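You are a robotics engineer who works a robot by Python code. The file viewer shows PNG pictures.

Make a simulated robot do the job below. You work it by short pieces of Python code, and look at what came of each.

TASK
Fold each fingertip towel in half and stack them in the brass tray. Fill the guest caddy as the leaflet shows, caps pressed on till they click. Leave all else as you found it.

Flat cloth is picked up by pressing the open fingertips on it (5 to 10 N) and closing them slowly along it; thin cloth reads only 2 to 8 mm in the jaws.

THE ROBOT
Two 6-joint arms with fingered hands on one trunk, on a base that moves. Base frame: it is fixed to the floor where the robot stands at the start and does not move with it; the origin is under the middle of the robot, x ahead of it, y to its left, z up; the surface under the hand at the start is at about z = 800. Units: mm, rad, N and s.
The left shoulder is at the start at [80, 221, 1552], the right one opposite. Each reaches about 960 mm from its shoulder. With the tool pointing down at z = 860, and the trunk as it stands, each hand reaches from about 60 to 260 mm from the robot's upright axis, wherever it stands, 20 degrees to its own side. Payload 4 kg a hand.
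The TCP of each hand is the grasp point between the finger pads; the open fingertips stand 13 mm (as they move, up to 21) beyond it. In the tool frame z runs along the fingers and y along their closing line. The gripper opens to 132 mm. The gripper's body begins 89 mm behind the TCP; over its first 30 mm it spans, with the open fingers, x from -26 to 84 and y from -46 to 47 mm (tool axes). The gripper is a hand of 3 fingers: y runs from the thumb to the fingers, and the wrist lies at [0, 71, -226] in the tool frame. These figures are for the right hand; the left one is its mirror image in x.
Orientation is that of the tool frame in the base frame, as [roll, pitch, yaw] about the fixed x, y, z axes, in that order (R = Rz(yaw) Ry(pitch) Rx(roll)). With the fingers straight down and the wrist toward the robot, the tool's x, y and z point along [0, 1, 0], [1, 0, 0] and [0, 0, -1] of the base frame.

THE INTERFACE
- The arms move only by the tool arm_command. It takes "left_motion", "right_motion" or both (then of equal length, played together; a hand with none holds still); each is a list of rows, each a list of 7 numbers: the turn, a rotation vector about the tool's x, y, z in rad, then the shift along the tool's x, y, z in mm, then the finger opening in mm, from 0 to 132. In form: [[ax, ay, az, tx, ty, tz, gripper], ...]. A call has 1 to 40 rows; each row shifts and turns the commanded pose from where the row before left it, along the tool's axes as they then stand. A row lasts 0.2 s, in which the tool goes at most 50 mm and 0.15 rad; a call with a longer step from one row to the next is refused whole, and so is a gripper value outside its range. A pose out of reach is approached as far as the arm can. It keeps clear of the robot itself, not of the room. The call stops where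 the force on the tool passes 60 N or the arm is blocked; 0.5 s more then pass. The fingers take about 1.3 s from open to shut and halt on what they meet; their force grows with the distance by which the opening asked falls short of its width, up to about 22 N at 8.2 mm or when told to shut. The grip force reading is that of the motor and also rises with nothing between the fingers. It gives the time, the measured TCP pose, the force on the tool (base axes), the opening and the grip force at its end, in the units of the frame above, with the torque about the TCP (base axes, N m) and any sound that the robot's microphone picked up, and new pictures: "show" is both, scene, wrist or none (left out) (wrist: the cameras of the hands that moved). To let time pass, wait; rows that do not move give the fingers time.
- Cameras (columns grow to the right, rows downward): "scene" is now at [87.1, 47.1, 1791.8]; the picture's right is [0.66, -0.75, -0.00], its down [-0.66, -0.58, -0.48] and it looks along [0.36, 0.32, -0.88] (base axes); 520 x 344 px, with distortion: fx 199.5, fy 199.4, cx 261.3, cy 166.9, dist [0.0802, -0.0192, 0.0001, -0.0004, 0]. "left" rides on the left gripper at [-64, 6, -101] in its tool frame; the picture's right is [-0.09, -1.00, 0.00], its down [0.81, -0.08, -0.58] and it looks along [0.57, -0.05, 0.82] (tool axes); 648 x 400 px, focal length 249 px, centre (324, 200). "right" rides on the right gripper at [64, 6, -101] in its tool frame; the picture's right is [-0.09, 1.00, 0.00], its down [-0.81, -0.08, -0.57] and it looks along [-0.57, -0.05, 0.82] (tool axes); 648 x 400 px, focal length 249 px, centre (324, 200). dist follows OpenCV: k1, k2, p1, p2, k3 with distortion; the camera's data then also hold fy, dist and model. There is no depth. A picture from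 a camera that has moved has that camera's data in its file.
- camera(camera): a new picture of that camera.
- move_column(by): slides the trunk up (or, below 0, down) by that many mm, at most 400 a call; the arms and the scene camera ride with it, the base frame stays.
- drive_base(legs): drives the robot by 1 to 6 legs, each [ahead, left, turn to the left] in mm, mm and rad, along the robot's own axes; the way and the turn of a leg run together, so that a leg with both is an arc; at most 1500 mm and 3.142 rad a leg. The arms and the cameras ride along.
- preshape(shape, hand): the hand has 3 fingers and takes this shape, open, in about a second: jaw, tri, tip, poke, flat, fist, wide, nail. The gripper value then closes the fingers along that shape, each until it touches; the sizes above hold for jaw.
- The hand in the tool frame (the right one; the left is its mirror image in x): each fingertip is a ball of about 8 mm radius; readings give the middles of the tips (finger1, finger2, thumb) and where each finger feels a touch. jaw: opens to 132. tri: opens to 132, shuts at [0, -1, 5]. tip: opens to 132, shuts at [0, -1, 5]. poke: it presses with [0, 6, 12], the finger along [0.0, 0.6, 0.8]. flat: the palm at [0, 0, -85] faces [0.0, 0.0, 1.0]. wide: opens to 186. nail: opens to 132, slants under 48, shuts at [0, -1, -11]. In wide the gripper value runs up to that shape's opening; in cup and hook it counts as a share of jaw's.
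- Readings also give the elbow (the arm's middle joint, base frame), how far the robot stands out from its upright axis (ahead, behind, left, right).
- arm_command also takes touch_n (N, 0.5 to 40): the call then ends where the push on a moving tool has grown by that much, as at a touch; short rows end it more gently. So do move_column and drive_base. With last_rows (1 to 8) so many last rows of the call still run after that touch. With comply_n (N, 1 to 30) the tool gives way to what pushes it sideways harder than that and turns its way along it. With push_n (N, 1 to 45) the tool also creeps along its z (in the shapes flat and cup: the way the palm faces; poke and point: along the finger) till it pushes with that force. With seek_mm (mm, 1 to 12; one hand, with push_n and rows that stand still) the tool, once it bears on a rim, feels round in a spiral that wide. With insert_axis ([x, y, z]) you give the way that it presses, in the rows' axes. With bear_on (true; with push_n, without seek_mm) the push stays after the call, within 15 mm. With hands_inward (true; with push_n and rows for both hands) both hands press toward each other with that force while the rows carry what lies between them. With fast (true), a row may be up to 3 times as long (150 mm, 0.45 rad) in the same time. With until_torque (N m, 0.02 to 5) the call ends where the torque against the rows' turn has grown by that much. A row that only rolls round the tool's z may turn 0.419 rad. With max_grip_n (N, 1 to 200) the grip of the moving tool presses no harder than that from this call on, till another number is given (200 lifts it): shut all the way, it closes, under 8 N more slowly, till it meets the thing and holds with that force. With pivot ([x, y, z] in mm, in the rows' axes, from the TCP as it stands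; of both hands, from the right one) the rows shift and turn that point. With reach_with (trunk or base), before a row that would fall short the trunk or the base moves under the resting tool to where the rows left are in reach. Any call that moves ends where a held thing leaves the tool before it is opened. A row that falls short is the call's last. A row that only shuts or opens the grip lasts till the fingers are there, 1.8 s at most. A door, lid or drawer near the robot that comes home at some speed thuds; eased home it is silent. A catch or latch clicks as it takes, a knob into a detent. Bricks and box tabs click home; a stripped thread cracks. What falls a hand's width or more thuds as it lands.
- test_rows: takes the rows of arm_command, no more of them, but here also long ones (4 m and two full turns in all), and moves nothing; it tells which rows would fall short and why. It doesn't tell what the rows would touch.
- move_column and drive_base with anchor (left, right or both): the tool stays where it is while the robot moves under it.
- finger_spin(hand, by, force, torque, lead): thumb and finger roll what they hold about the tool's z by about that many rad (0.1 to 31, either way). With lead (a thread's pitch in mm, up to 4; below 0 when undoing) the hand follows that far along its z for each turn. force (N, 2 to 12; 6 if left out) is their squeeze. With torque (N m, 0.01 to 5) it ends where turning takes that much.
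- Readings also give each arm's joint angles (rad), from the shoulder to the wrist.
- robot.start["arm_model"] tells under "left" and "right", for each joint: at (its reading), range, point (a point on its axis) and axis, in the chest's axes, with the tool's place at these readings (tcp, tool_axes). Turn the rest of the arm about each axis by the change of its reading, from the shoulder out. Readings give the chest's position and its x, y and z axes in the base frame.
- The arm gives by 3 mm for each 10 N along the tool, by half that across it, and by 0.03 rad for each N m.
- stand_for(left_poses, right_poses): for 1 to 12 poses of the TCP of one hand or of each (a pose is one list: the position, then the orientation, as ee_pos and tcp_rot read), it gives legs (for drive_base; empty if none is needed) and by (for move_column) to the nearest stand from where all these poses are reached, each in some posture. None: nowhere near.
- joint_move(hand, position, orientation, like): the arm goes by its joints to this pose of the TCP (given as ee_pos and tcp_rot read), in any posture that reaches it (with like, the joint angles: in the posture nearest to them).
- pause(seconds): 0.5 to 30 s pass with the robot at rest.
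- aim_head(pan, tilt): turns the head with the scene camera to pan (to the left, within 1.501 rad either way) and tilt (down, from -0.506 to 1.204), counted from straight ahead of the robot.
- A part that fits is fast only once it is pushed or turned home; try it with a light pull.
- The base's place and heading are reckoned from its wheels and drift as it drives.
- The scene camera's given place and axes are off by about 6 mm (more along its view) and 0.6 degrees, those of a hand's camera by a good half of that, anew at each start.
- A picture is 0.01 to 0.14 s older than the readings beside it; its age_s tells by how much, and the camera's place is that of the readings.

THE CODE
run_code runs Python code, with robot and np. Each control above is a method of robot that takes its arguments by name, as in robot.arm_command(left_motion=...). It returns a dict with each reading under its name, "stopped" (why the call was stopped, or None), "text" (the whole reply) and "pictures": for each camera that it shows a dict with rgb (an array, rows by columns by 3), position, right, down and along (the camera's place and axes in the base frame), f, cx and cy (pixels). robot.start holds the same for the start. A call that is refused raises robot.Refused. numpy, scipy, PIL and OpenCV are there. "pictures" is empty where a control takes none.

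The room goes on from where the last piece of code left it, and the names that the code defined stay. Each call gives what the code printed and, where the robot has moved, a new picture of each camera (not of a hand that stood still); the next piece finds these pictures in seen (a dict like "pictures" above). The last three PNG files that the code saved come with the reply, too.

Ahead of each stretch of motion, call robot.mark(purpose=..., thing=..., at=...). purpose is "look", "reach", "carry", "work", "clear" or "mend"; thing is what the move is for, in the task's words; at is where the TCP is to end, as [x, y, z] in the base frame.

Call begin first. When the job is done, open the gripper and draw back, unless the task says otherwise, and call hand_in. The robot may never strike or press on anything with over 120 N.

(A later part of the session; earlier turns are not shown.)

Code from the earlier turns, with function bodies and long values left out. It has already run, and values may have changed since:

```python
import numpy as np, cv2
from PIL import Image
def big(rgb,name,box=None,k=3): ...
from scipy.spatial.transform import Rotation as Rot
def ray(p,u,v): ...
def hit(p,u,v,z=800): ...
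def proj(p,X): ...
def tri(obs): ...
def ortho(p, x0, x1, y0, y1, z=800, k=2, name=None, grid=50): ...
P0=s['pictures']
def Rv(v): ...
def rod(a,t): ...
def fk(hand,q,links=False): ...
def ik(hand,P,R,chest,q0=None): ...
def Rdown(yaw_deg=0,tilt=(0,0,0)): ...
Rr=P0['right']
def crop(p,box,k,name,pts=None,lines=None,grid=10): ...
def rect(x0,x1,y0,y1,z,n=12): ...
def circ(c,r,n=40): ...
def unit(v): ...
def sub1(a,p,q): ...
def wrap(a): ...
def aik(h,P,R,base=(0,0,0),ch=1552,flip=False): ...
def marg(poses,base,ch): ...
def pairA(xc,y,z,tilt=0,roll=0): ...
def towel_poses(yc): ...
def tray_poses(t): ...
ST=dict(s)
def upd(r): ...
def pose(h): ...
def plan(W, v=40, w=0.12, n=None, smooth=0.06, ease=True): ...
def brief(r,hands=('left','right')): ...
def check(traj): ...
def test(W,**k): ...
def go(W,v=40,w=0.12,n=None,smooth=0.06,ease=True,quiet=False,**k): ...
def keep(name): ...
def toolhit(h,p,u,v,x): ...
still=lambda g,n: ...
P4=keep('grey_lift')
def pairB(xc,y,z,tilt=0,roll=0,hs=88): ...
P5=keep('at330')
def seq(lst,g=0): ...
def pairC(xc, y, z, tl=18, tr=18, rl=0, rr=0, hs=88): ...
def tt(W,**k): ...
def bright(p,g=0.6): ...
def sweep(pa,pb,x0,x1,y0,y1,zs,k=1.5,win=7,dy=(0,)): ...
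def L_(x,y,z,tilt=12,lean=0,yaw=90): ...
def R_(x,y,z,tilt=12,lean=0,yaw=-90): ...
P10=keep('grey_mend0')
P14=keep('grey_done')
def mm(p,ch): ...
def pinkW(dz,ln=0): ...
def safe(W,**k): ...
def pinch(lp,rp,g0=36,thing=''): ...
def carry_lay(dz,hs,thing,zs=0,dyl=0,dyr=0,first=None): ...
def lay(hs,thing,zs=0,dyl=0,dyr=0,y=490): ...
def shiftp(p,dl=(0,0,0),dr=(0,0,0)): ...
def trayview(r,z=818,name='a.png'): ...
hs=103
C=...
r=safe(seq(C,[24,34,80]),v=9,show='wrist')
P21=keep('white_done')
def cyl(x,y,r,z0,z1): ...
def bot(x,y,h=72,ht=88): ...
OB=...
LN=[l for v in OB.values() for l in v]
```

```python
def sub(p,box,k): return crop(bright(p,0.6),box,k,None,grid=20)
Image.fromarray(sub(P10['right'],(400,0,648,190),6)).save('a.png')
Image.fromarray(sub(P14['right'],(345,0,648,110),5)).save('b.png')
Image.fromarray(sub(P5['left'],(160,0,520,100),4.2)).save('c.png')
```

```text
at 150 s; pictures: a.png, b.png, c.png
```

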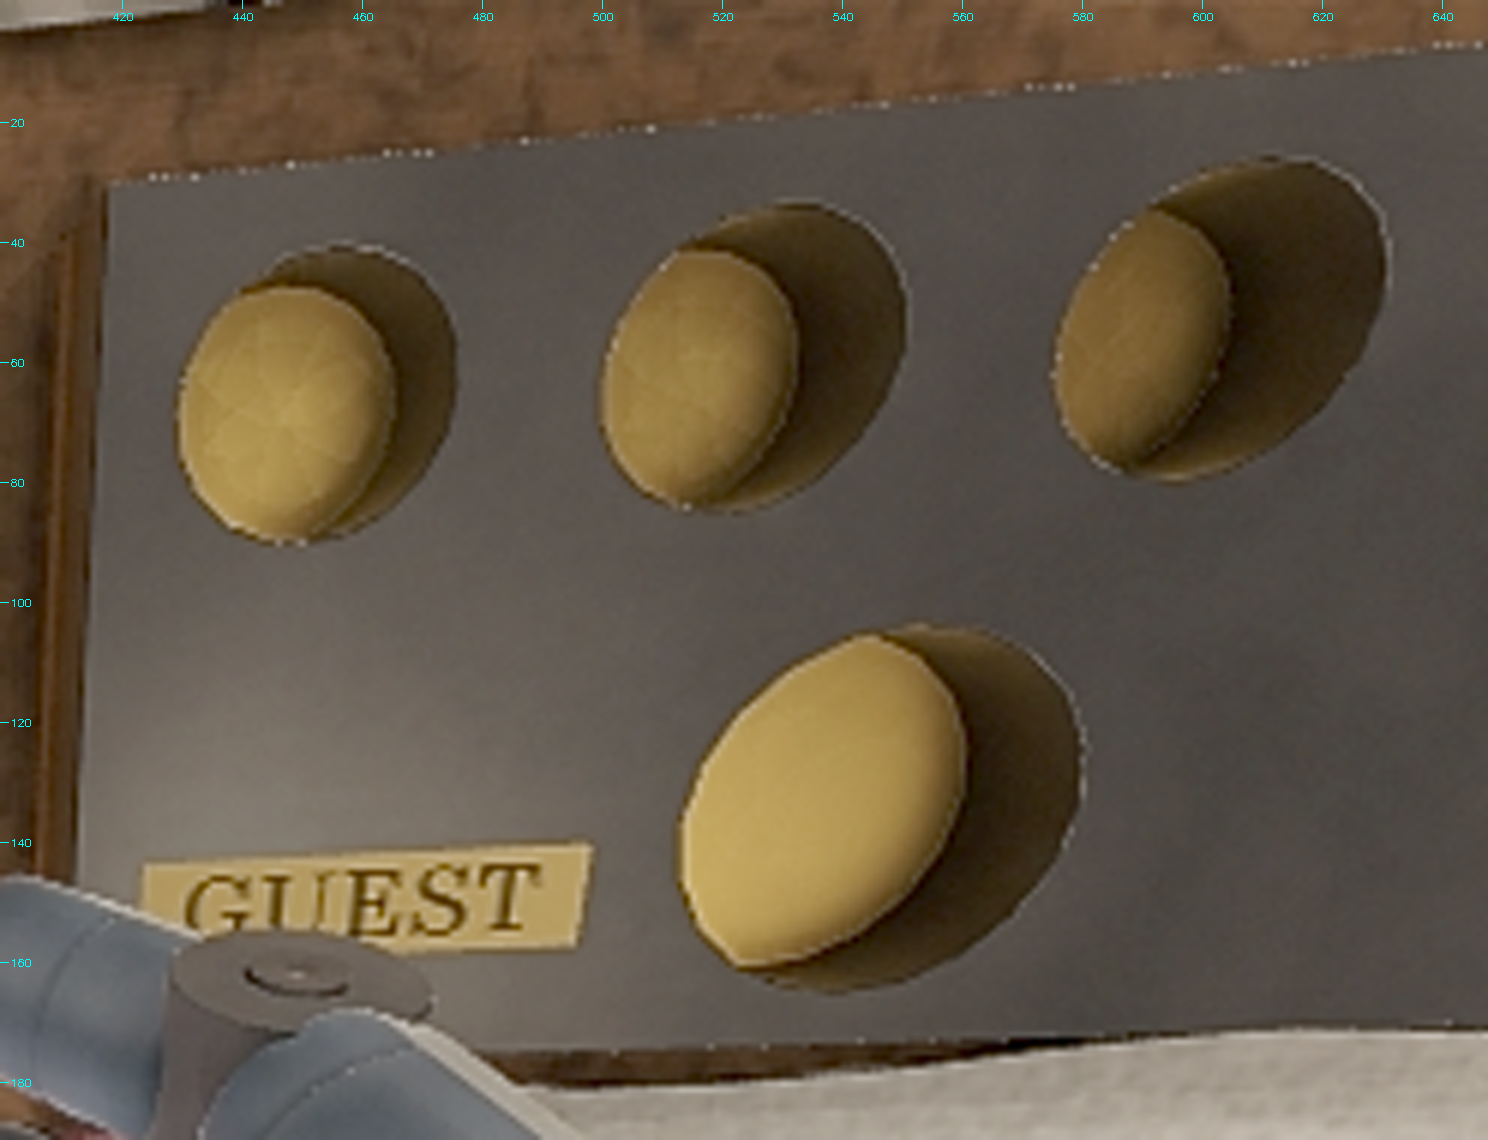

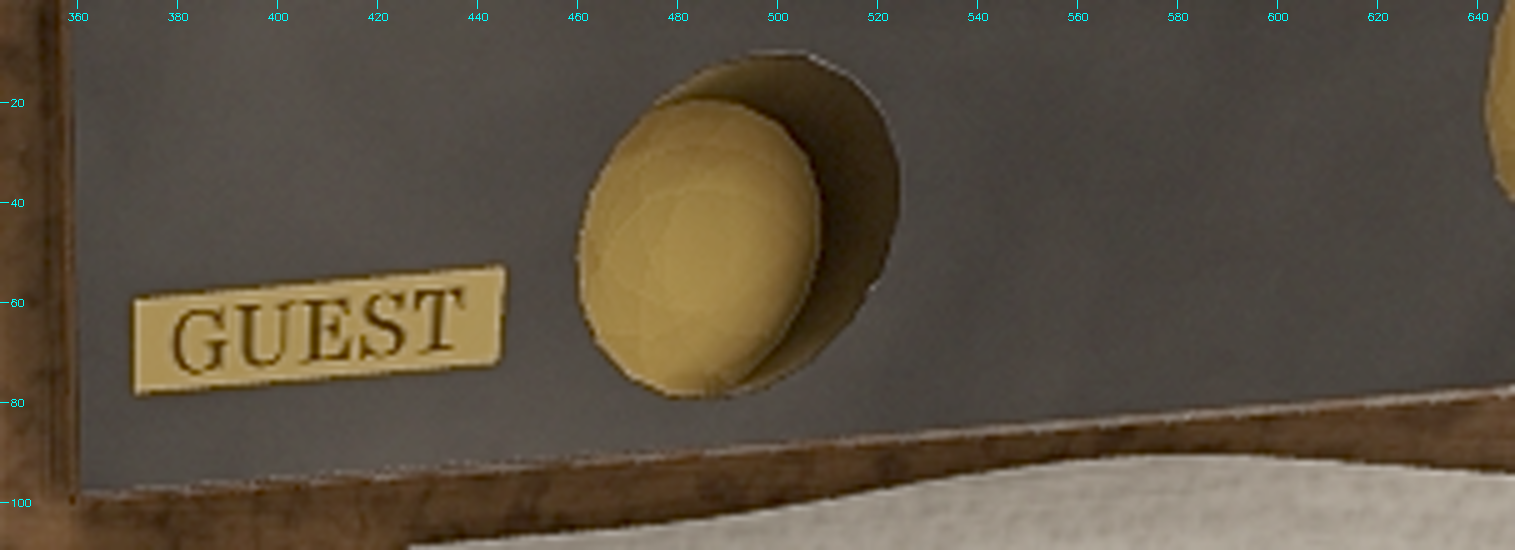

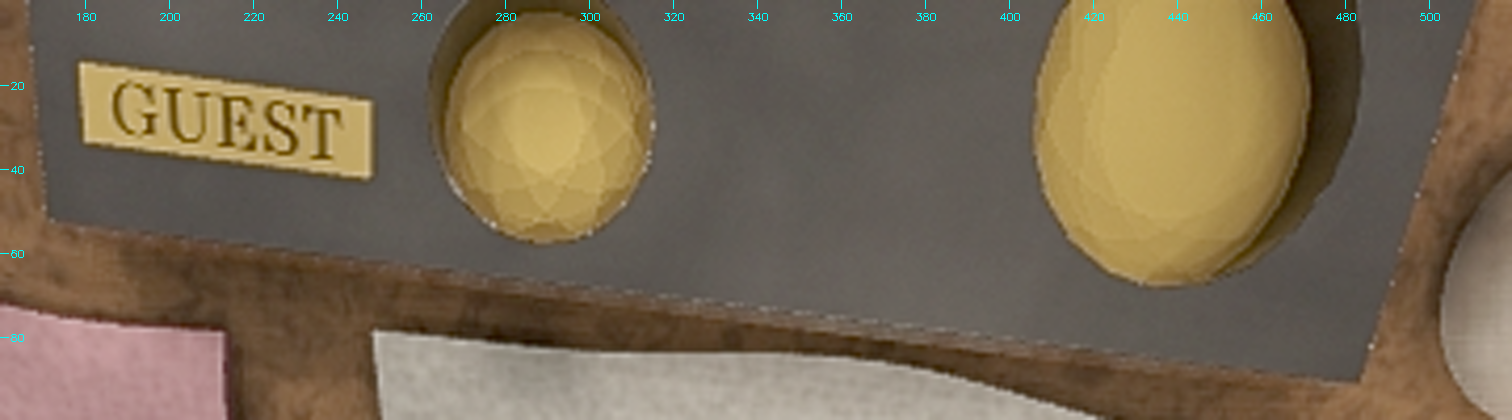

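```python
print(tri([(P10['right'],498.3,139.8),(P14['right'],445.5,52.5),(P5['left'],248.5,23.5)]))
print(tri([(P10['right'],423.5,143.5),(P14['right'],371,59.3),(P5['left'],178.3,14.3)]))
print(tri([(P14['right'],359.7,98.3),(P5['left'],171,52)]))
zt=822
a=ortho(bright(P10['right'],0.6),505,645,190,385,k=4.5,z=zt,grid=10);b_=ortho(bright(P5['left'],0.6),505,645,60,385,k=4.5,z=zt,grid=10)
Image.fromarray(a).save('a.png');Image.fromarray(b_).save('b.png')
```

```text
(array([547.5, 304.3, 827.7]), [1.4, 2.2, 3.6])
(array([548.1, 363.8, 827.5]), [1.3, 2.1, 3.3])
(array([519.6, 374.2, 824.4]), [2.8, 2.8])
at 150 s; pictures: a.png, b.png
```

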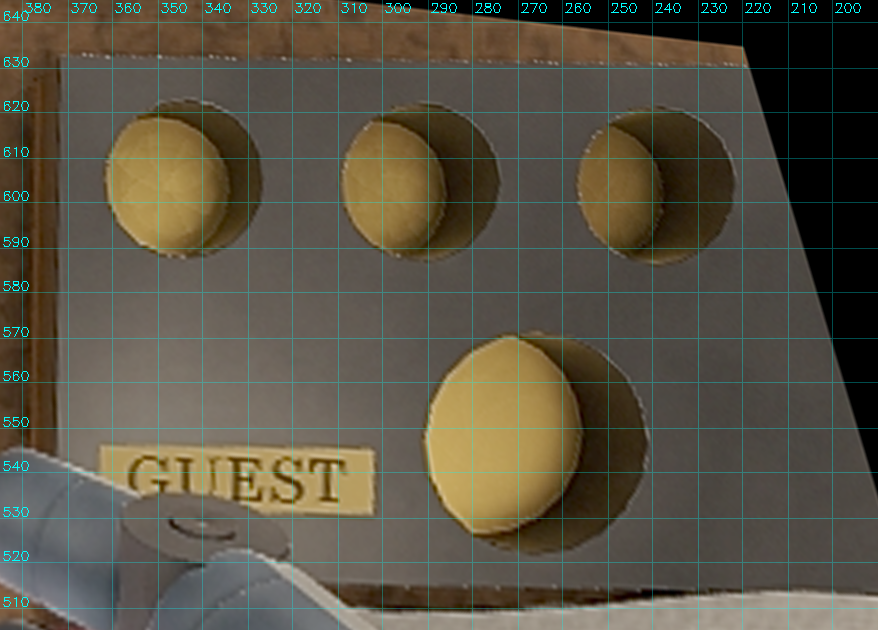

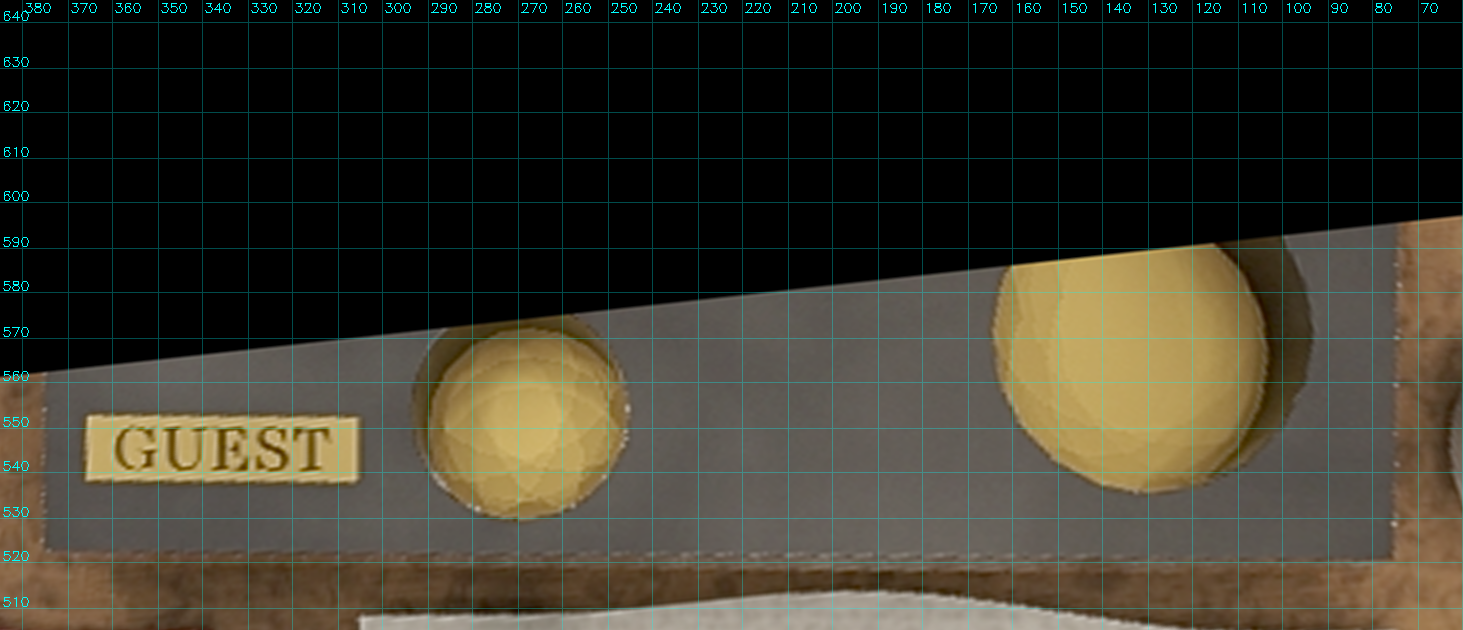

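```python
for uv in [(419,107.5),(540,137.5),(647,164.5)]:
    o,d=ray(Rr,*uv); print(o+d*(-40-o[1])/d[1])
def hand_spheres(g):
    a=g/2+8; S=[]
    mj=a+8+ (56-min(g,56))*0.12; kn=max(38+0.2*g,0) if g<70 else a+8
    for x,sg,rr in ((12,1,9),(-12,1,9),(0,-1,10)):
        ch=np.array([[x,sg*a,4.5],[x,sg*mj,-23],[x,sg*(kn+ (2 if sg<0 else 0)),-54],[x,sg*36,-92]])
        for i in range(3):
            for t in (0,.33,.66): S.append([*(ch[i]*(1-t)+ch[i+1]*t),[8+2*t,10+2*t,12][i]])
    for y in (-30,0,30):
        for z in (-100,-125): S+= [[-10,y,z,18],[12,y,z,18]]
    S+=[[64,6,-101,20],[45,6,-115,16],[64,20,-115,16]]
    for t in np.linspace(0,1,5): S.append([0,5+66*t,-148-78*t,42+10*t])
    return np.array(S,float)
def env_dist(Q,ly=-33,cyls=()):
    # leaflet prism, wall, table, cylinders
    n=unit([-245,0,165.]); d1=(Q-[655,0,800])@n; d2=ly-Q[:,1]; d3=Q[:,2]-1048; d4=Q[:,1]-388
    D=np.stack([d1,np.maximum(d2,d4),d3],1); lf=np.linalg.norm(np.maximum(D,0),axis=1)+np.minimum(D.max(1),0)
    out=np.minimum(lf,868-Q[:,0])
    for x,y,r,zt in cyls:
        D=np.stack([np.hypot(Q[:,0]-x,Q[:,1]-y)-r,Q[:,2]-zt],1); out=np.minimum(out,np.linalg.norm(np.maximum(D,0),axis=1)+np.minimum(D.max(1),0))
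    return out
def clearance(P,R,g,cyls=(),ly=-33,hand='right'):
    S=hand_spheres(g)
    if hand=='left': S=S*[-1,1,1,1]
    return float((env_dist(np.array(P)+S[:,:3]@R.T,ly,cyls)-S[:,3]).min())
def Rg(yaw,a=0,b=0):
    # yaw about vertical, then a about tool y (closing line), b about tool x
    return Rdown(yaw)@Rv([0,np.radians(a),0])@Rv([np.radians(b),0,0])
print('top of hand dir for yaw180,a=15',Rg(180,15)@[0,0,-1],' b=15',Rg(180,0,15)@[0,0,-1])
POS=dict(blue=(707,-71),green=(792,-74),yellow=(767,-132),red=(706,-210),soap=(690,-136),cup=(618,-136),candle=(645,-210),dish=(551,10),c1=(621,-45),c2=(553,-79),c3=(527,-154),c4=(523,-202))
DIM=dict(blue=(15,884),green=(15,884),yellow=(15,884),red=(15,884),soap=(25,822),cup=(22,832),candle=(17,836),dish=(34,828),c1=(12,816),c2=(12,816),c3=(12,816),c4=(12,816))
def cy(names): return [(*POS[n],*DIM[n]) for n in names]
for nm in ('blue','green','yellow','red'):
    others=cy([n for n in POS if n!=nm and (nm!='green' or n not in('blue','yellow','red'))])
    print(nm)
    for a in (0,-10,-20):
        print('  a',a,' '.join('%d:%.0f'%(yaw,min(clearance((*POS[nm],z),Rg(yaw,a),42,others) for z in (862,900))) for yaw in range(90,300,15)))
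```

```text
[654.8 -40.  802.7]
[703.2 -40.  889.7]
[725.5 -40.  930.8]
top of hand dir for yaw180,a=15 [0.  0.3 1. ]  b=15 [-0.3  0.   1. ]
blue
  a 0 90:-11 105:-9 120:-5 135:0 150:6 165:13 180:18 195:13 210:2 225:-8 240:-12 255:-10 270:-7 285:-2
  a -10 90:-11 105:-8 120:-4 135:1 150:6 165:13 180:20 195:20 210:10 225:-2 240:-11 255:-12 270:-9 285:-4
  a -20 90:-7 105:-5 120:-3 135:0 150:6 165:14 180:20 195:18 210:14 225:5 240:-7 255:-16 270:-11 285:-6
green
  a 0 90:-21 105:-19 120:-17 135:-12 150:-5 165:-2 180:-0 195:1 210:-1 225:-5 240:-13 255:-18 270:-19 285:-18
  a -10 90:-17 105:-16 120:-12 135:-6 150:4 165:13 180:16 195:15 210:13 225:1 240:-11 255:-20 270:-25 285:-32
  a -20 90:-17 105:-14 120:-8 135:1 150:7 165:13 180:16 195:12 210:5 225:-7 240:-23 255:-34 270:-53 285:-69
yellow
  a 0 90:-2 105:4 120:14 135:22 150:19 165:22 180:28 195:25 210:15 225:6 240:0 255:1 270:7 285:16
  a -10 90:1 105:8 120:16 135:22 150:21 165:25 180:32 195:27 210:18 225:9 240:2 255:-1 270:0 285:-7
  a -20 90:4 105:10 120:16 135:22 150:23 165:28 180:31 195:25 210:19 225:12 240:2 255:-9 270:-28 285:-44
red
  a 0 90:33 105:30 120:24 135:20 150:17 165:17 180:20 195:17 210:17 225:20 240:24 255:30 270:34 285:34
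  a -10 90:31 105:30 120:24 135:19 150:16 165:16 180:18 195:19 210:19 225:21 240:25 255:31 270:34 285:34
  a -20 90:30 105:30 120:24 135:18 150:15 165:14 180:16 195:20 210:21 225:23 240:27 255:30 270:33 285:17
at 150 s; pictures: none, as the robot has not moved
```

```python
WELL=dict(green=(607,345),blue=(607,293),red=(607,241),yellow=(607,189),cup=(549,268),dish=(568,130))
jobs={'green':[((792,-74,862),Rg(168,-10)),((790,-85,965),Rg(168,-10)),((607,345,862),Rg(175,-10)),((607,345,920),Rg(175,-10))],
'blue':[((707,-71,862),Rg(165)),((707,-71,930),Rg(165))],
'yellow':[((767,-132,862),Rg(155)),((767,-132,930),Rg(155))],
'red':[((706,-210,862),Rg(145)),((706,-210,930),Rg(145))],
'caps':[((523,-202,813),Rg(145)),((523,-202,900),Rg(145)),((621,-45,813),Rg(160)),((607,345,885),Rg(175)),((607,189,930),Rg(170))],
'cup':[((618,-136,835),Rg(145)),((549,268,838),Rg(110)),((549,268,900),Rg(110))],
'cup2':[((549,268,838),Rg(118)),((549,268,900),Rg(118))],
'dish':[((551,10,830),Rg(165)),((568,130,835),Rg(165))]}
for by in (80,120,160,200):
  for ch in (1311,1350,1390,1430):
    print(by,ch,' '.join('%s:%.2f'%(k,min(aik('right',P,R,(-14,by,0.006),ch)[1] for P,R in v)) for k,v in jobs.items()))
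for yaw in (90,100,110,120,130): print(yaw,round(clearance((549,268,838),Rg(yaw),56,[(*WELL[n],15,895) for n in ('green','blue','red','yellow')]),1))
```

```text
80 1311 green:0.18 blue:0.23 yellow:0.35 red:0.36 caps:0.27 cup:0.02 cup2:0.07 dish:0.46
80 1350 green:0.19 blue:0.26 yellow:0.38 red:0.39 caps:-0.01 cup:0.08 cup2:0.16 dish:0.50
80 1390 green:0.11 blue:0.29 yellow:0.35 red:0.43 caps:-0.19 cup:-0.20 cup2:-0.12 dish:0.55
80 1430 green:-0.20 blue:0.32 yellow:-0.07 red:0.47 caps:-0.35 cup:-0.38 cup2:-0.30 dish:0.60
120 1311 green:0.12 blue:0.17 yellow:0.29 red:0.31 caps:0.22 cup:-0.03 cup2:0.04 dish:0.38
120 1350 green:0.12 blue:0.19 yellow:0.32 red:0.33 caps:0.25 cup:0.05 cup2:0.11 dish:0.42
120 1390 green:0.12 blue:0.22 yellow:0.36 red:0.37 caps:0.29 cup:0.14 cup2:0.20 dish:0.46
120 1430 green:-0.18 blue:0.24 yellow:-0.06 red:0.41 caps:-0.09 cup:-0.14 cup2:-0.06 dish:0.51
160 1311 green:0.06 blue:0.11 yellow:0.23 red:0.25 caps:0.15 cup:-0.05 cup2:0.02 dish:0.30
160 1350 green:0.05 blue:0.12 yellow:0.26 red:0.28 caps:0.17 cup:0.02 cup2:0.09 dish:0.33
160 1390 green:0.04 blue:0.14 yellow:0.29 red:0.31 caps:0.20 cup:0.10 cup2:0.17 dish:0.37
160 1430 green:-0.19 blue:0.17 yellow:-0.07 red:0.34 caps:0.23 cup:0.20 cup2:0.26 dish:0.41
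200 1311 green:-0.01 blue:0.05 yellow:0.17 red:0.20 caps:0.08 cup:-0.06 cup2:0.01 dish:0.21
200 1350 green:-0.03 blue:0.06 yellow:0.20 red:0.22 caps:0.10 cup:0.01 cup2:0.08 dish:0.24
200 1390 green:-0.07 blue:0.07 yellow:0.22 red:0.25 caps:0.12 cup:0.09 cup2:0.16 dish:0.27
200 1430 green:-0.22 blue:0.09 yellow:-0.10 red:0.28 caps:0.14 cup:0.17 cup2:0.24 dish:0.31
90 24.3
100 27.4
110 18.7
120 9.7
130 0.9
at 150 s; pictures: none, as the robot has not moved
```

```python
robot.mark(purpose="clear",thing="towels in the brass tray",at=[400,330,980])
W={'left':[(*L_(720,620,960,16,4),80)],'right':[(*R_(470,470,950,14,-10),60)]}
r=safe(W,v=35,show='wrist')
P22={k:v for k,v in r['pictures'].items()}
crop(bright(r['pictures']['right'],0.7),(190,0,420,100),6,'a.png',grid=20)
crop(bright(r['pictures']['left'],0.7),(280,0,560,330),3.5,'b.png',grid=20);
```

```text
t 151.2 stopped: None
  left [721.2 618.9 959.5] [-3.073, 0.282, -3.14] F [-0.2, 0.1, 0.7] w 80.2 gf 0.0 tips [[-12.1, 48.1, 5.3], [11.4, 46.7, 4.7], [0.1, -48.2, 5.8]]
  right [472.  471.6 952.3] [-2.958, -0.241, -0.027] F [0.5, -0.2, -0.7] w 59.2 gf 0.0 tips [[12.4, 38.0, 5.5], [-11.9, 38.2, 4.5], [0.2, -38.0, 3.8]]
   left joints allow a turn about the tool's z of: [0.175, -1.396] | right joints allow a turn about the tool's z of: [0.698, -0.698] | robot x, y, heading: [-13.9, 329.1, 0.004] | chest position: [-7.8, 332.1, 1310.1]
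at 151 s; pictures: scene, right, left, a.png, b.png
```

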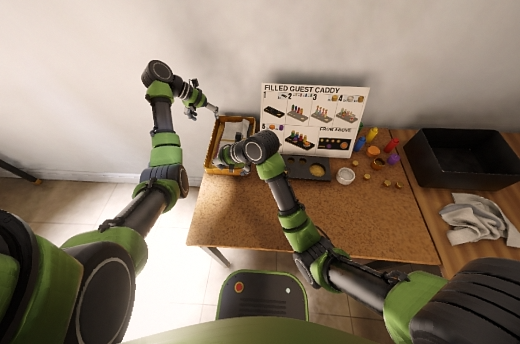

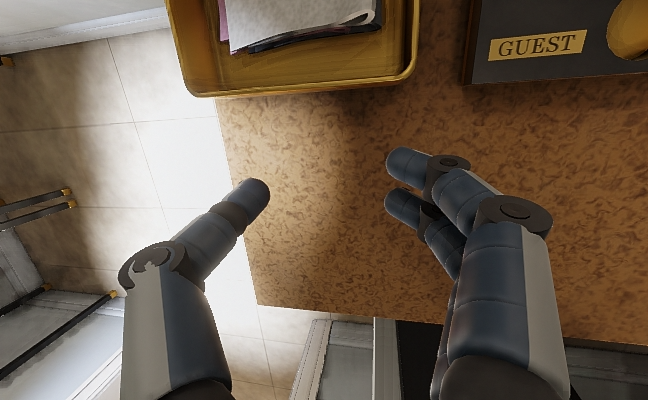

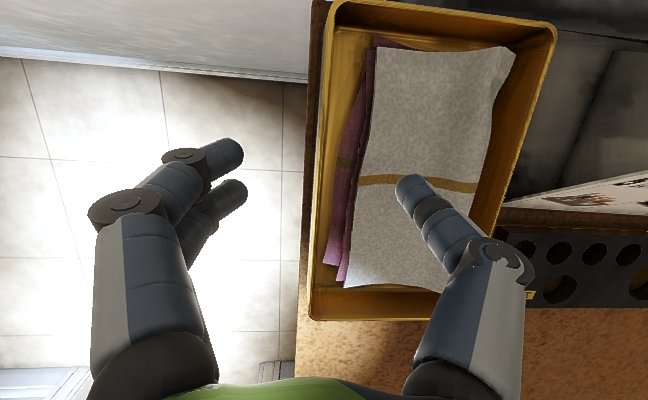

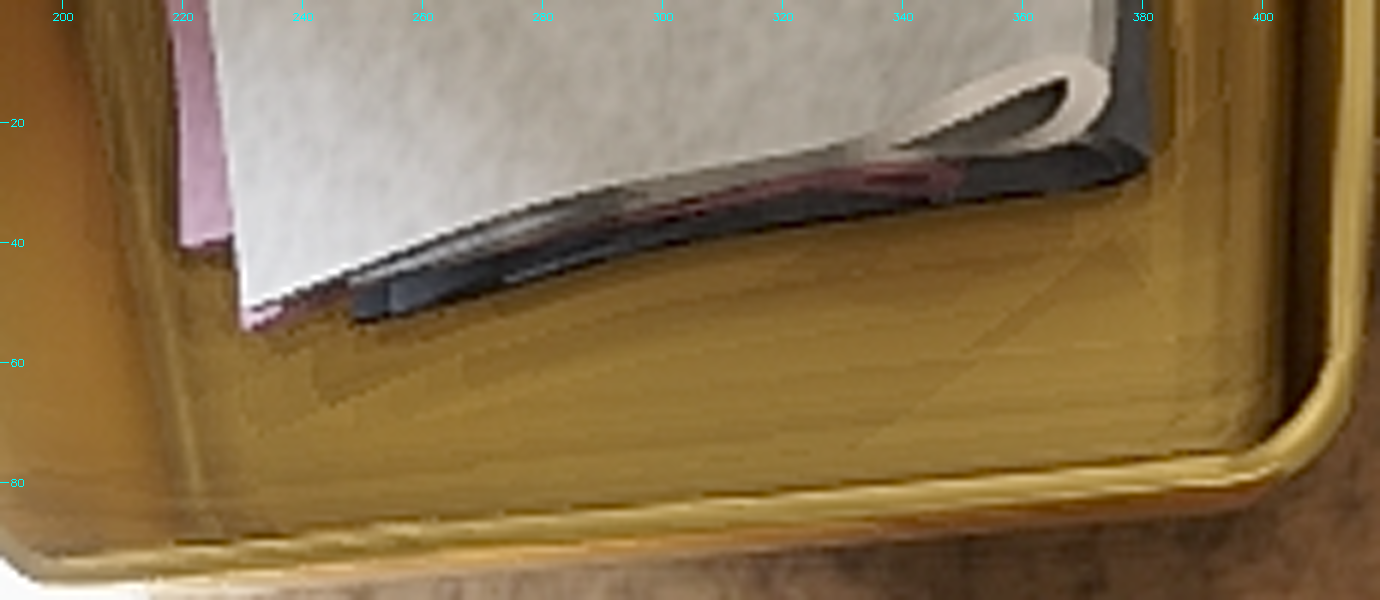

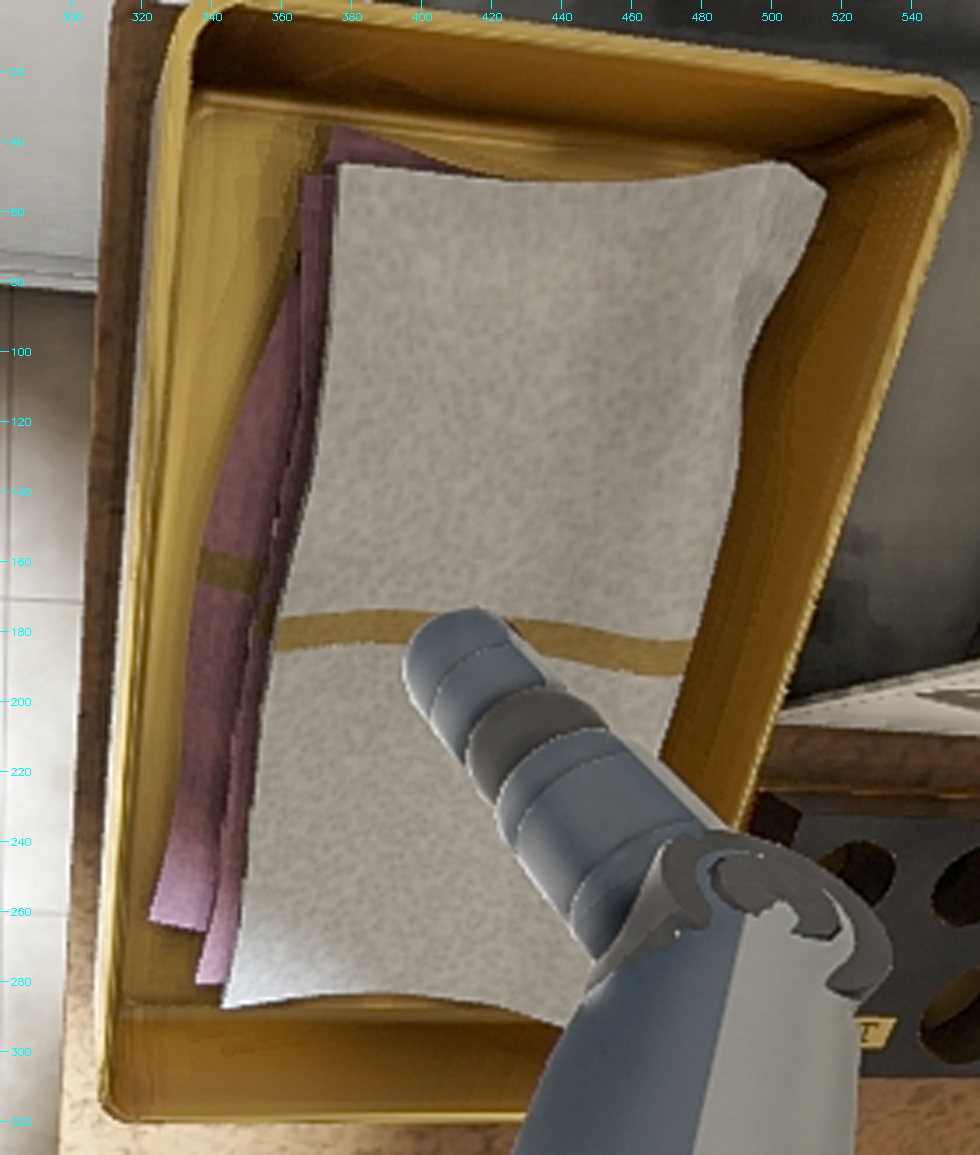

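```python
a=crop(bright(P21['left'],0.8),(230,90,410,200),7,None,grid=20);b_=crop(bright(P22['left'],0.8),(350,20,530,130),7,None,grid=20)
Image.fromarray(np.vstack([a,b_])).save('a.png')
zs=np.arange(815,875,1.0)
Z,C=sweep(P21['left'],P22['left'],680,820,440,590,zs,dy=(0,),win=4)
for x in (806,795,780,760,740,720,700):
    r_=int((820-x)*1.5); print(x,[int(Z[r_,int((590-y)*1.5)]) for y in range(570,449,-8)],np.round([C[r_,int((590-y)*1.5)] for y in range(570,449,-8)],1))
```

```text
[(0.746, 0)]
806 [835, 836, 840, 839, 839, 838, 839, 840, 843, 840, 846, 863, 861, 856, 845, 845] [0.8 0.7 0.9 0.9 0.9 0.9 0.9 0.8 0.8 0.7 0.7 0.8 0.6 0.3 0.7 0.9]
795 [833, 833, 836, 836, 835, 835, 835, 835, 835, 836, 838, 857, 857, 839, 842, 842] [1.  1.  0.8 0.8 0.8 0.8 0.8 0.7 0.7 0.7 0.6 0.5 0.3 0.2 0.8 0.9]
780 [832, 833, 834, 834, 833, 833, 833, 833, 833, 833, 836, 871, 871, 842, 840, 839] [0.8 0.9 0.9 0.8 0.8 0.8 0.7 0.8 0.8 0.7 0.6 0.5 0.4 0.2 0.9 0.9]
760 [832, 833, 834, 834, 833, 832, 832, 832, 832, 833, 835, 839, 869, 847, 847, 847] [0.7 0.9 0.8 0.8 0.9 0.9 0.9 0.9 0.9 0.9 0.7 0.5 0.4 0.5 0.8 0.6]
740 [835, 835, 835, 833, 832, 832, 832, 832, 832, 833, 835, 837, 854, 851, 850, 850] [0.9 1.  0.9 0.8 0.9 0.9 0.9 1.  1.  0.9 0.9 0.6 0.6 0.7 1.  0.8]
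720 [833, 834, 834, 833, 832, 831, 832, 832, 831, 832, 834, 839, 849, 851, 850, 850] [0.9 1.  0.9 0.9 0.9 0.9 0.9 0.9 0.9 0.9 0.7 0.5 0.5 0.8 1.  0.9]
700 [832, 834, 834, 833, 832, 831, 831, 834, 832, 830, 835, 838, 848, 851, 850, 850] [0.9 0.9 1.  1.  1.  0.7 0.7 0.6 0.6 0.7 0.6 0.7 0.7 0.9 1.  0.9]
at 151 s; pictures: a.png
```

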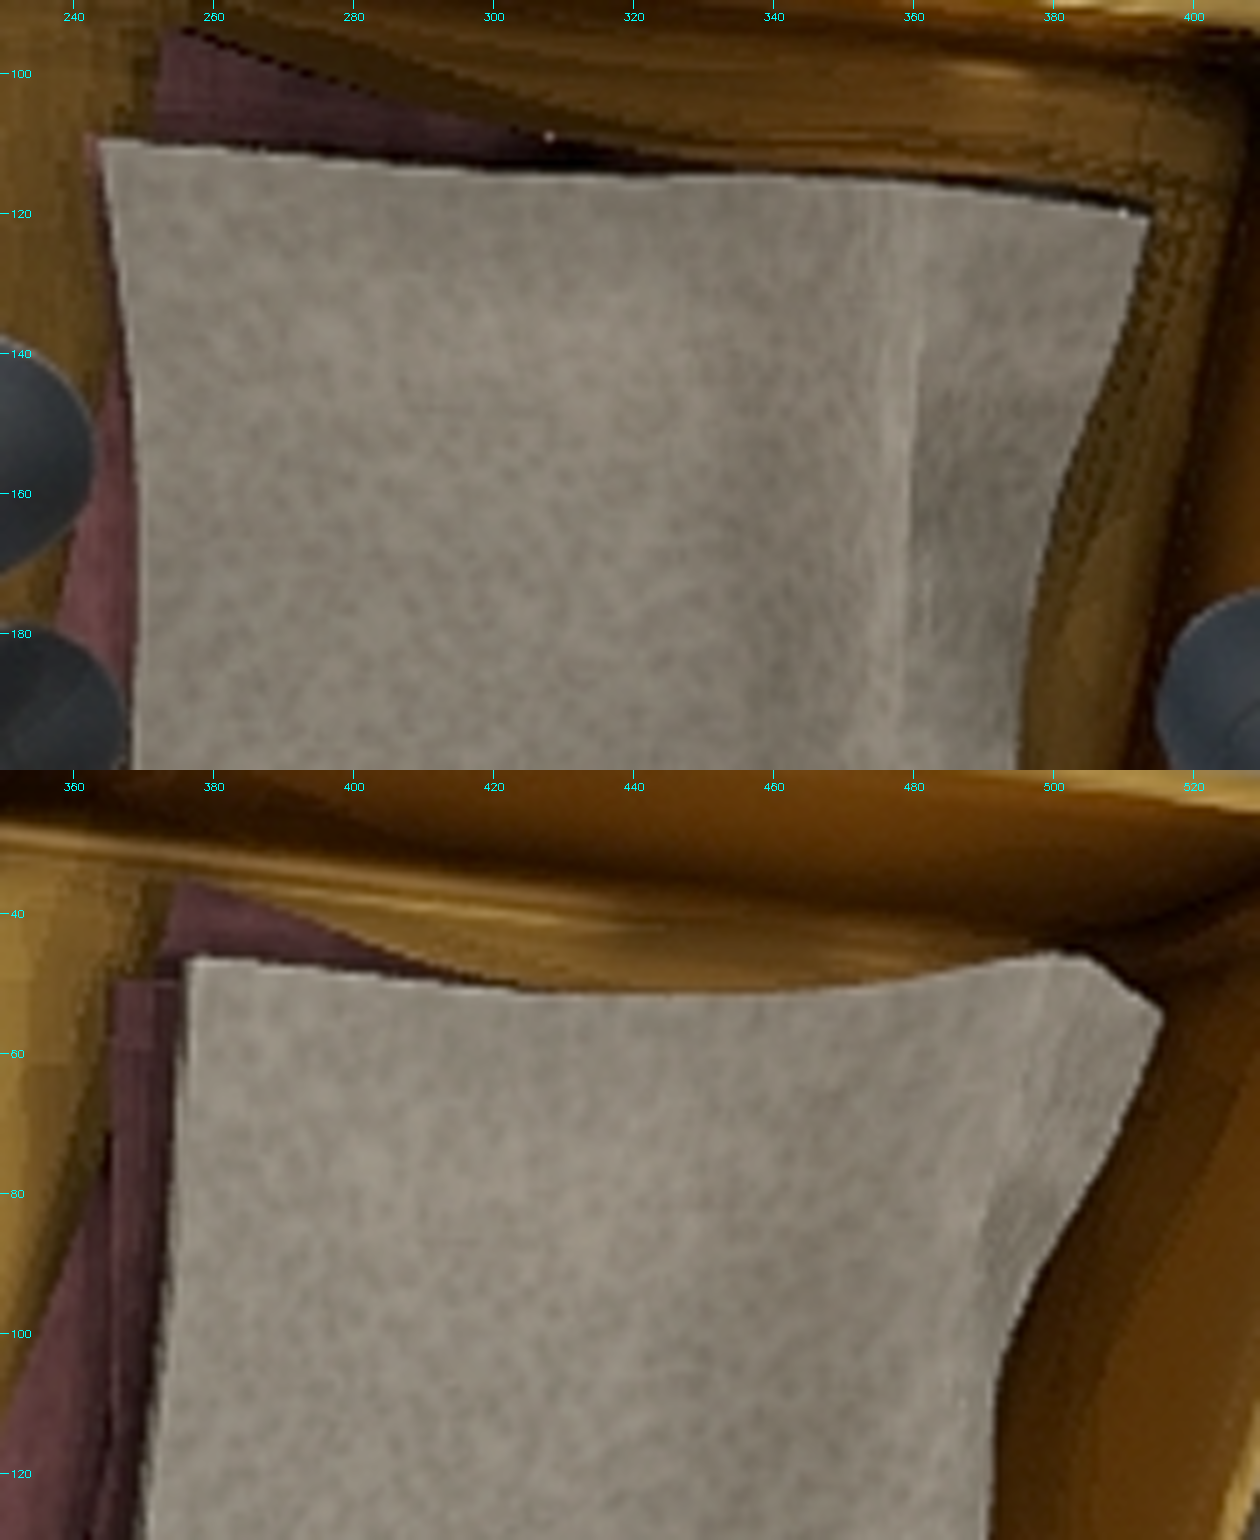

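```python
W={'left':[(*L_(560,740,975,16,6),80),(*L_(400,790,960,18,8),80)],'right':[(*R_(460,380,955,14,-5),50),(*R_(450,250,960,14,0),44)]}
print(tt(W,v=40)); check(plan(W,v=40)[1])
b2=(-14,115,0.006); ch2=1371
q0,m0=aik('right',(450,250-214,1020),R_(0,0,0,14,0)[1],b2,ch2)
q1,m1=aik('right',(560,-80,1000),Rg(168,-10),b2,ch2)
print(q0,m0,q1,m1)
for t in np.linspace(0,1,11):
    P,R=fk('right',q0*(1-t)+q1*t); P=P+[5-14,115,ch2]; print(P,round(clearance(P,R,44,cy(POS))))
```

```text
['left hand would fall short: row 4, 5, 6, 7, 8, 9, 10, 11 (row 4: joint 5 at its end (1 is at the shoulder); short by 18.0 mm and 0.0 rad; no clear posture reaches the last pose from here; it does with the base 0.0 mm ahead and 200.0 to the left and the trunk moved by 150.0; with reach_with the robot looks for a place from which the rows are in reach)']
left rows 12 margins [0.15, 0.1, 0.03, -0.03, -0.1, -0.16, -0.21, -0.26, -0.31, -0.36, -0.41, -0.42]
right rows 12 margins [0.34, 0.31, 0.28, 0.25, 0.21, 0.18, 0.15, 0.1, 0.07, 0.03, 0.01, 0.01]
[-0.2  0.1  0.   2.3  0.7 -1.9  2.1] 0.007073988516496765 [ 0.   0.3  0.   2.  -0.  -1.6 -2.9] 0.13439878626586488
[ 449.6   31.7 1020. ] 190
[ 509.9   20.6 1035.7] 192
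[ 558.2   19.5 1061.6] 210
[ 590.2   27.8 1089.3] 203
[ 605.    42.2 1109.5] 199
[ 604.8   56.5 1115.6] 198
[ 594.6   63.2 1104.8] 194
[ 580.1   54.9 1079.6] 186
[ 566.7   26.8 1047.2] 177
[ 558.8  -21.4 1017.5] 160
[ 558.8  -85.1 1000. ] 145
at 151 s; pictures: scene
```

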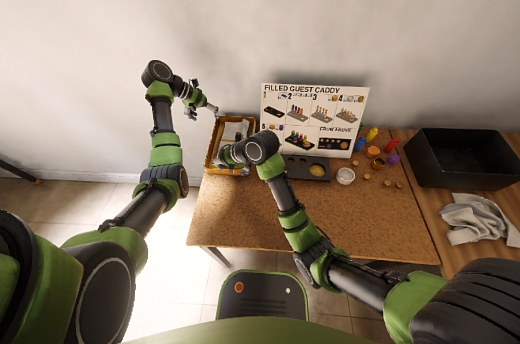

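```python
W={'left':[(*L_(570,740,955,14,0,115),80),(*L_(430,790,940,10,0,140),80)]}
print(tt(W,v=40)); check(plan(W,v=40)[1])
q0=np.array(ST['right_joint angles'])
for t in np.linspace(0,1,11):
    P,R=fk('right',q0*(1-t)+q1*t); P=P+[5-14,330,ch2]; print(P,round(clearance(P,R,60,cy(POS))))
```

```text
['every row is in reach']
left rows 11 margins [0.16, 0.15, 0.13, 0.11, 0.1, 0.09, 0.08, 0.08, 0.08, 0.08, 0.07]
[ 469.1  465.5 1017.2] 255
[ 538.6  431.7 1035.6] 205
[ 591.8  406.4 1066.8] 183
[ 624.7  390.8 1099.8] 183
[ 637.7  382.5 1123.3] 178
[ 635.   375.3 1129.4] 176
[ 622.1  361.  1115.9] 170
[ 604.7  331.6 1086.6] 162
[ 586.8  282.4 1050.5] 155
[ 571.   213.4 1018.4] 150
[ 558.8  129.9 1000. ] 150
at 151 s; pictures: scene
```

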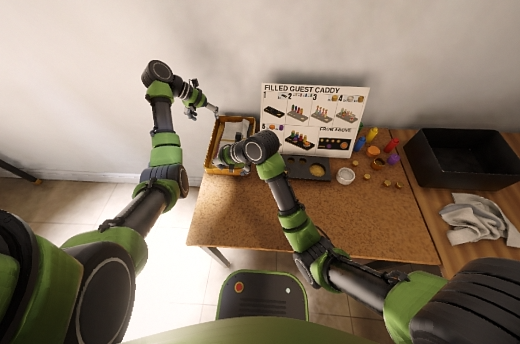

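```python
r=safe(W,v=42,quiet=True)
robot.mark(purpose="reach",thing="green bottle",at=[792,-74,862])
r=upd(robot.move_column(by=60))
eul=lambda R:[float(a) for a in Rot.from_matrix(R).as_euler('xyz')]
r=upd(robot.joint_move(hand='right',position=[560,134,1000],orientation=eul(Rg(168,-10)),like=[float(a) for a in q1])); brief(r); print(ST['right_joint angles'])
```

```text
t 161.4 stopped: None
  left [428.7 786.9 998.6] [-3.008, 0.11, -2.259] F [0.2, -0.2, 1.3] w 80.2 gf 0.1 tips [[-12.1, 48.1, 5.3], [11.4, 46.7, 4.7], [0.1, -48.2, 5.8]]
  right [ 559.5  133.8 1001.5] [3.14, 0.172, -1.782] F [0.8, 0.6, 0.0] w 60.0 gf 0.1 tips [[12.4, 38.0, 5.5], [-11.9, 38.2, 4.5], [0.2, -38.0, 3.8]]
   robot x, y, heading: [-13.9, 329.1, 0.006] | chest position: [-8.7, 331.0, 1370.8]
[0.005, 0.264, 0.0, 2.058, -0.007, -1.606, -2.869]
at 161 s; pictures: scene, right, left
```

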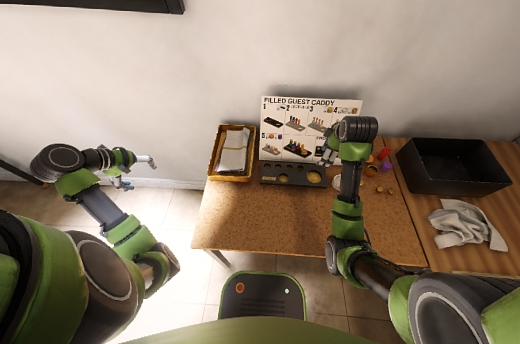

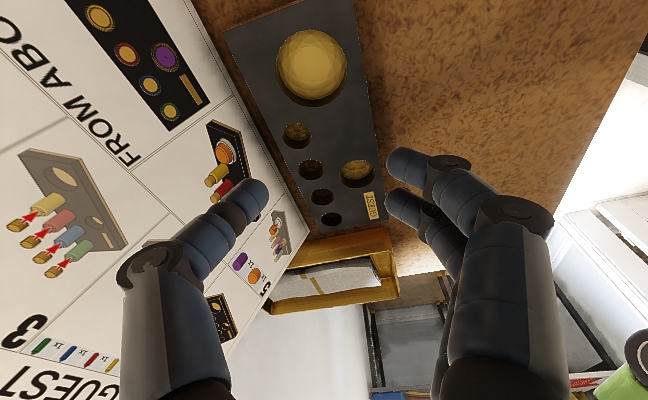

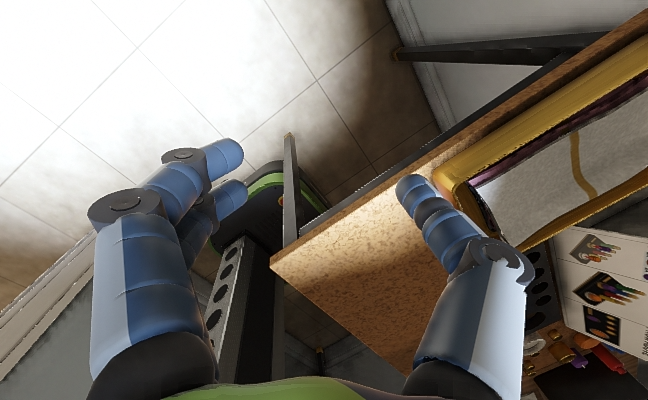

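```python
P23=keep('leaf1')
r=upd(robot.drive_base(legs=[[0,-214,0]])); brief(r)
P24={'right':robot.camera(camera='right')['pictures']['right'],'scene':r['pictures']['scene']}
def leafview(p,k=3):
    u=unit([165,0,290*0+ 290*0.87/0.87]); u=unit([70.7,0,128.1]); O=np.array([655,0,802.7])
    ys=np.arange(395,-50,-1/k); ts=np.arange(305,-8,-1/k); Y,T=np.meshgrid(ys,ts)
    P=O+T.ravel()[:,None]*u+Y.ravel()[:,None]*np.array([0,1,0.]); uv=proj(p,P).astype(np.float32)
    uv[((P-p['position'])@p['along'])<10]=-99
    return cv2.remap(p['rgb'],uv[:,0].reshape(Y.shape),uv[:,1].reshape(Y.shape),cv2.INTER_CUBIC)
Image.fromarray(leafview(P23['right'])).save('a.png');Image.fromarray(leafview(P24['right'])).save('b.png')
```

```text
t 163.6 stopped: None
  left [429.1 576.9 999.3] [-3.009, 0.111, -2.253] F [1.0, -0.7, 0.3] w 80.2 gf 0.1 tips [[-12.1, 48.1, 5.3], [11.4, 46.7, 4.7], [0.1, -48.2, 5.8]]
  right [ 564.5  -78.1 1001. ] [3.14, 0.172, -1.778] F [0.2, -0.1, -0.3] w 60.0 gf 0.0 tips [[12.4, 38.0, 5.5], [-11.9, 38.2, 4.5], [0.2, -38.0, 3.8]]
   robot x, y, heading: [-12.5, 118.5, 0.016] | chest position: [-7.8, 116.6, 1369.3]
at 164 s; pictures: scene, right, left, a.png, b.png
```

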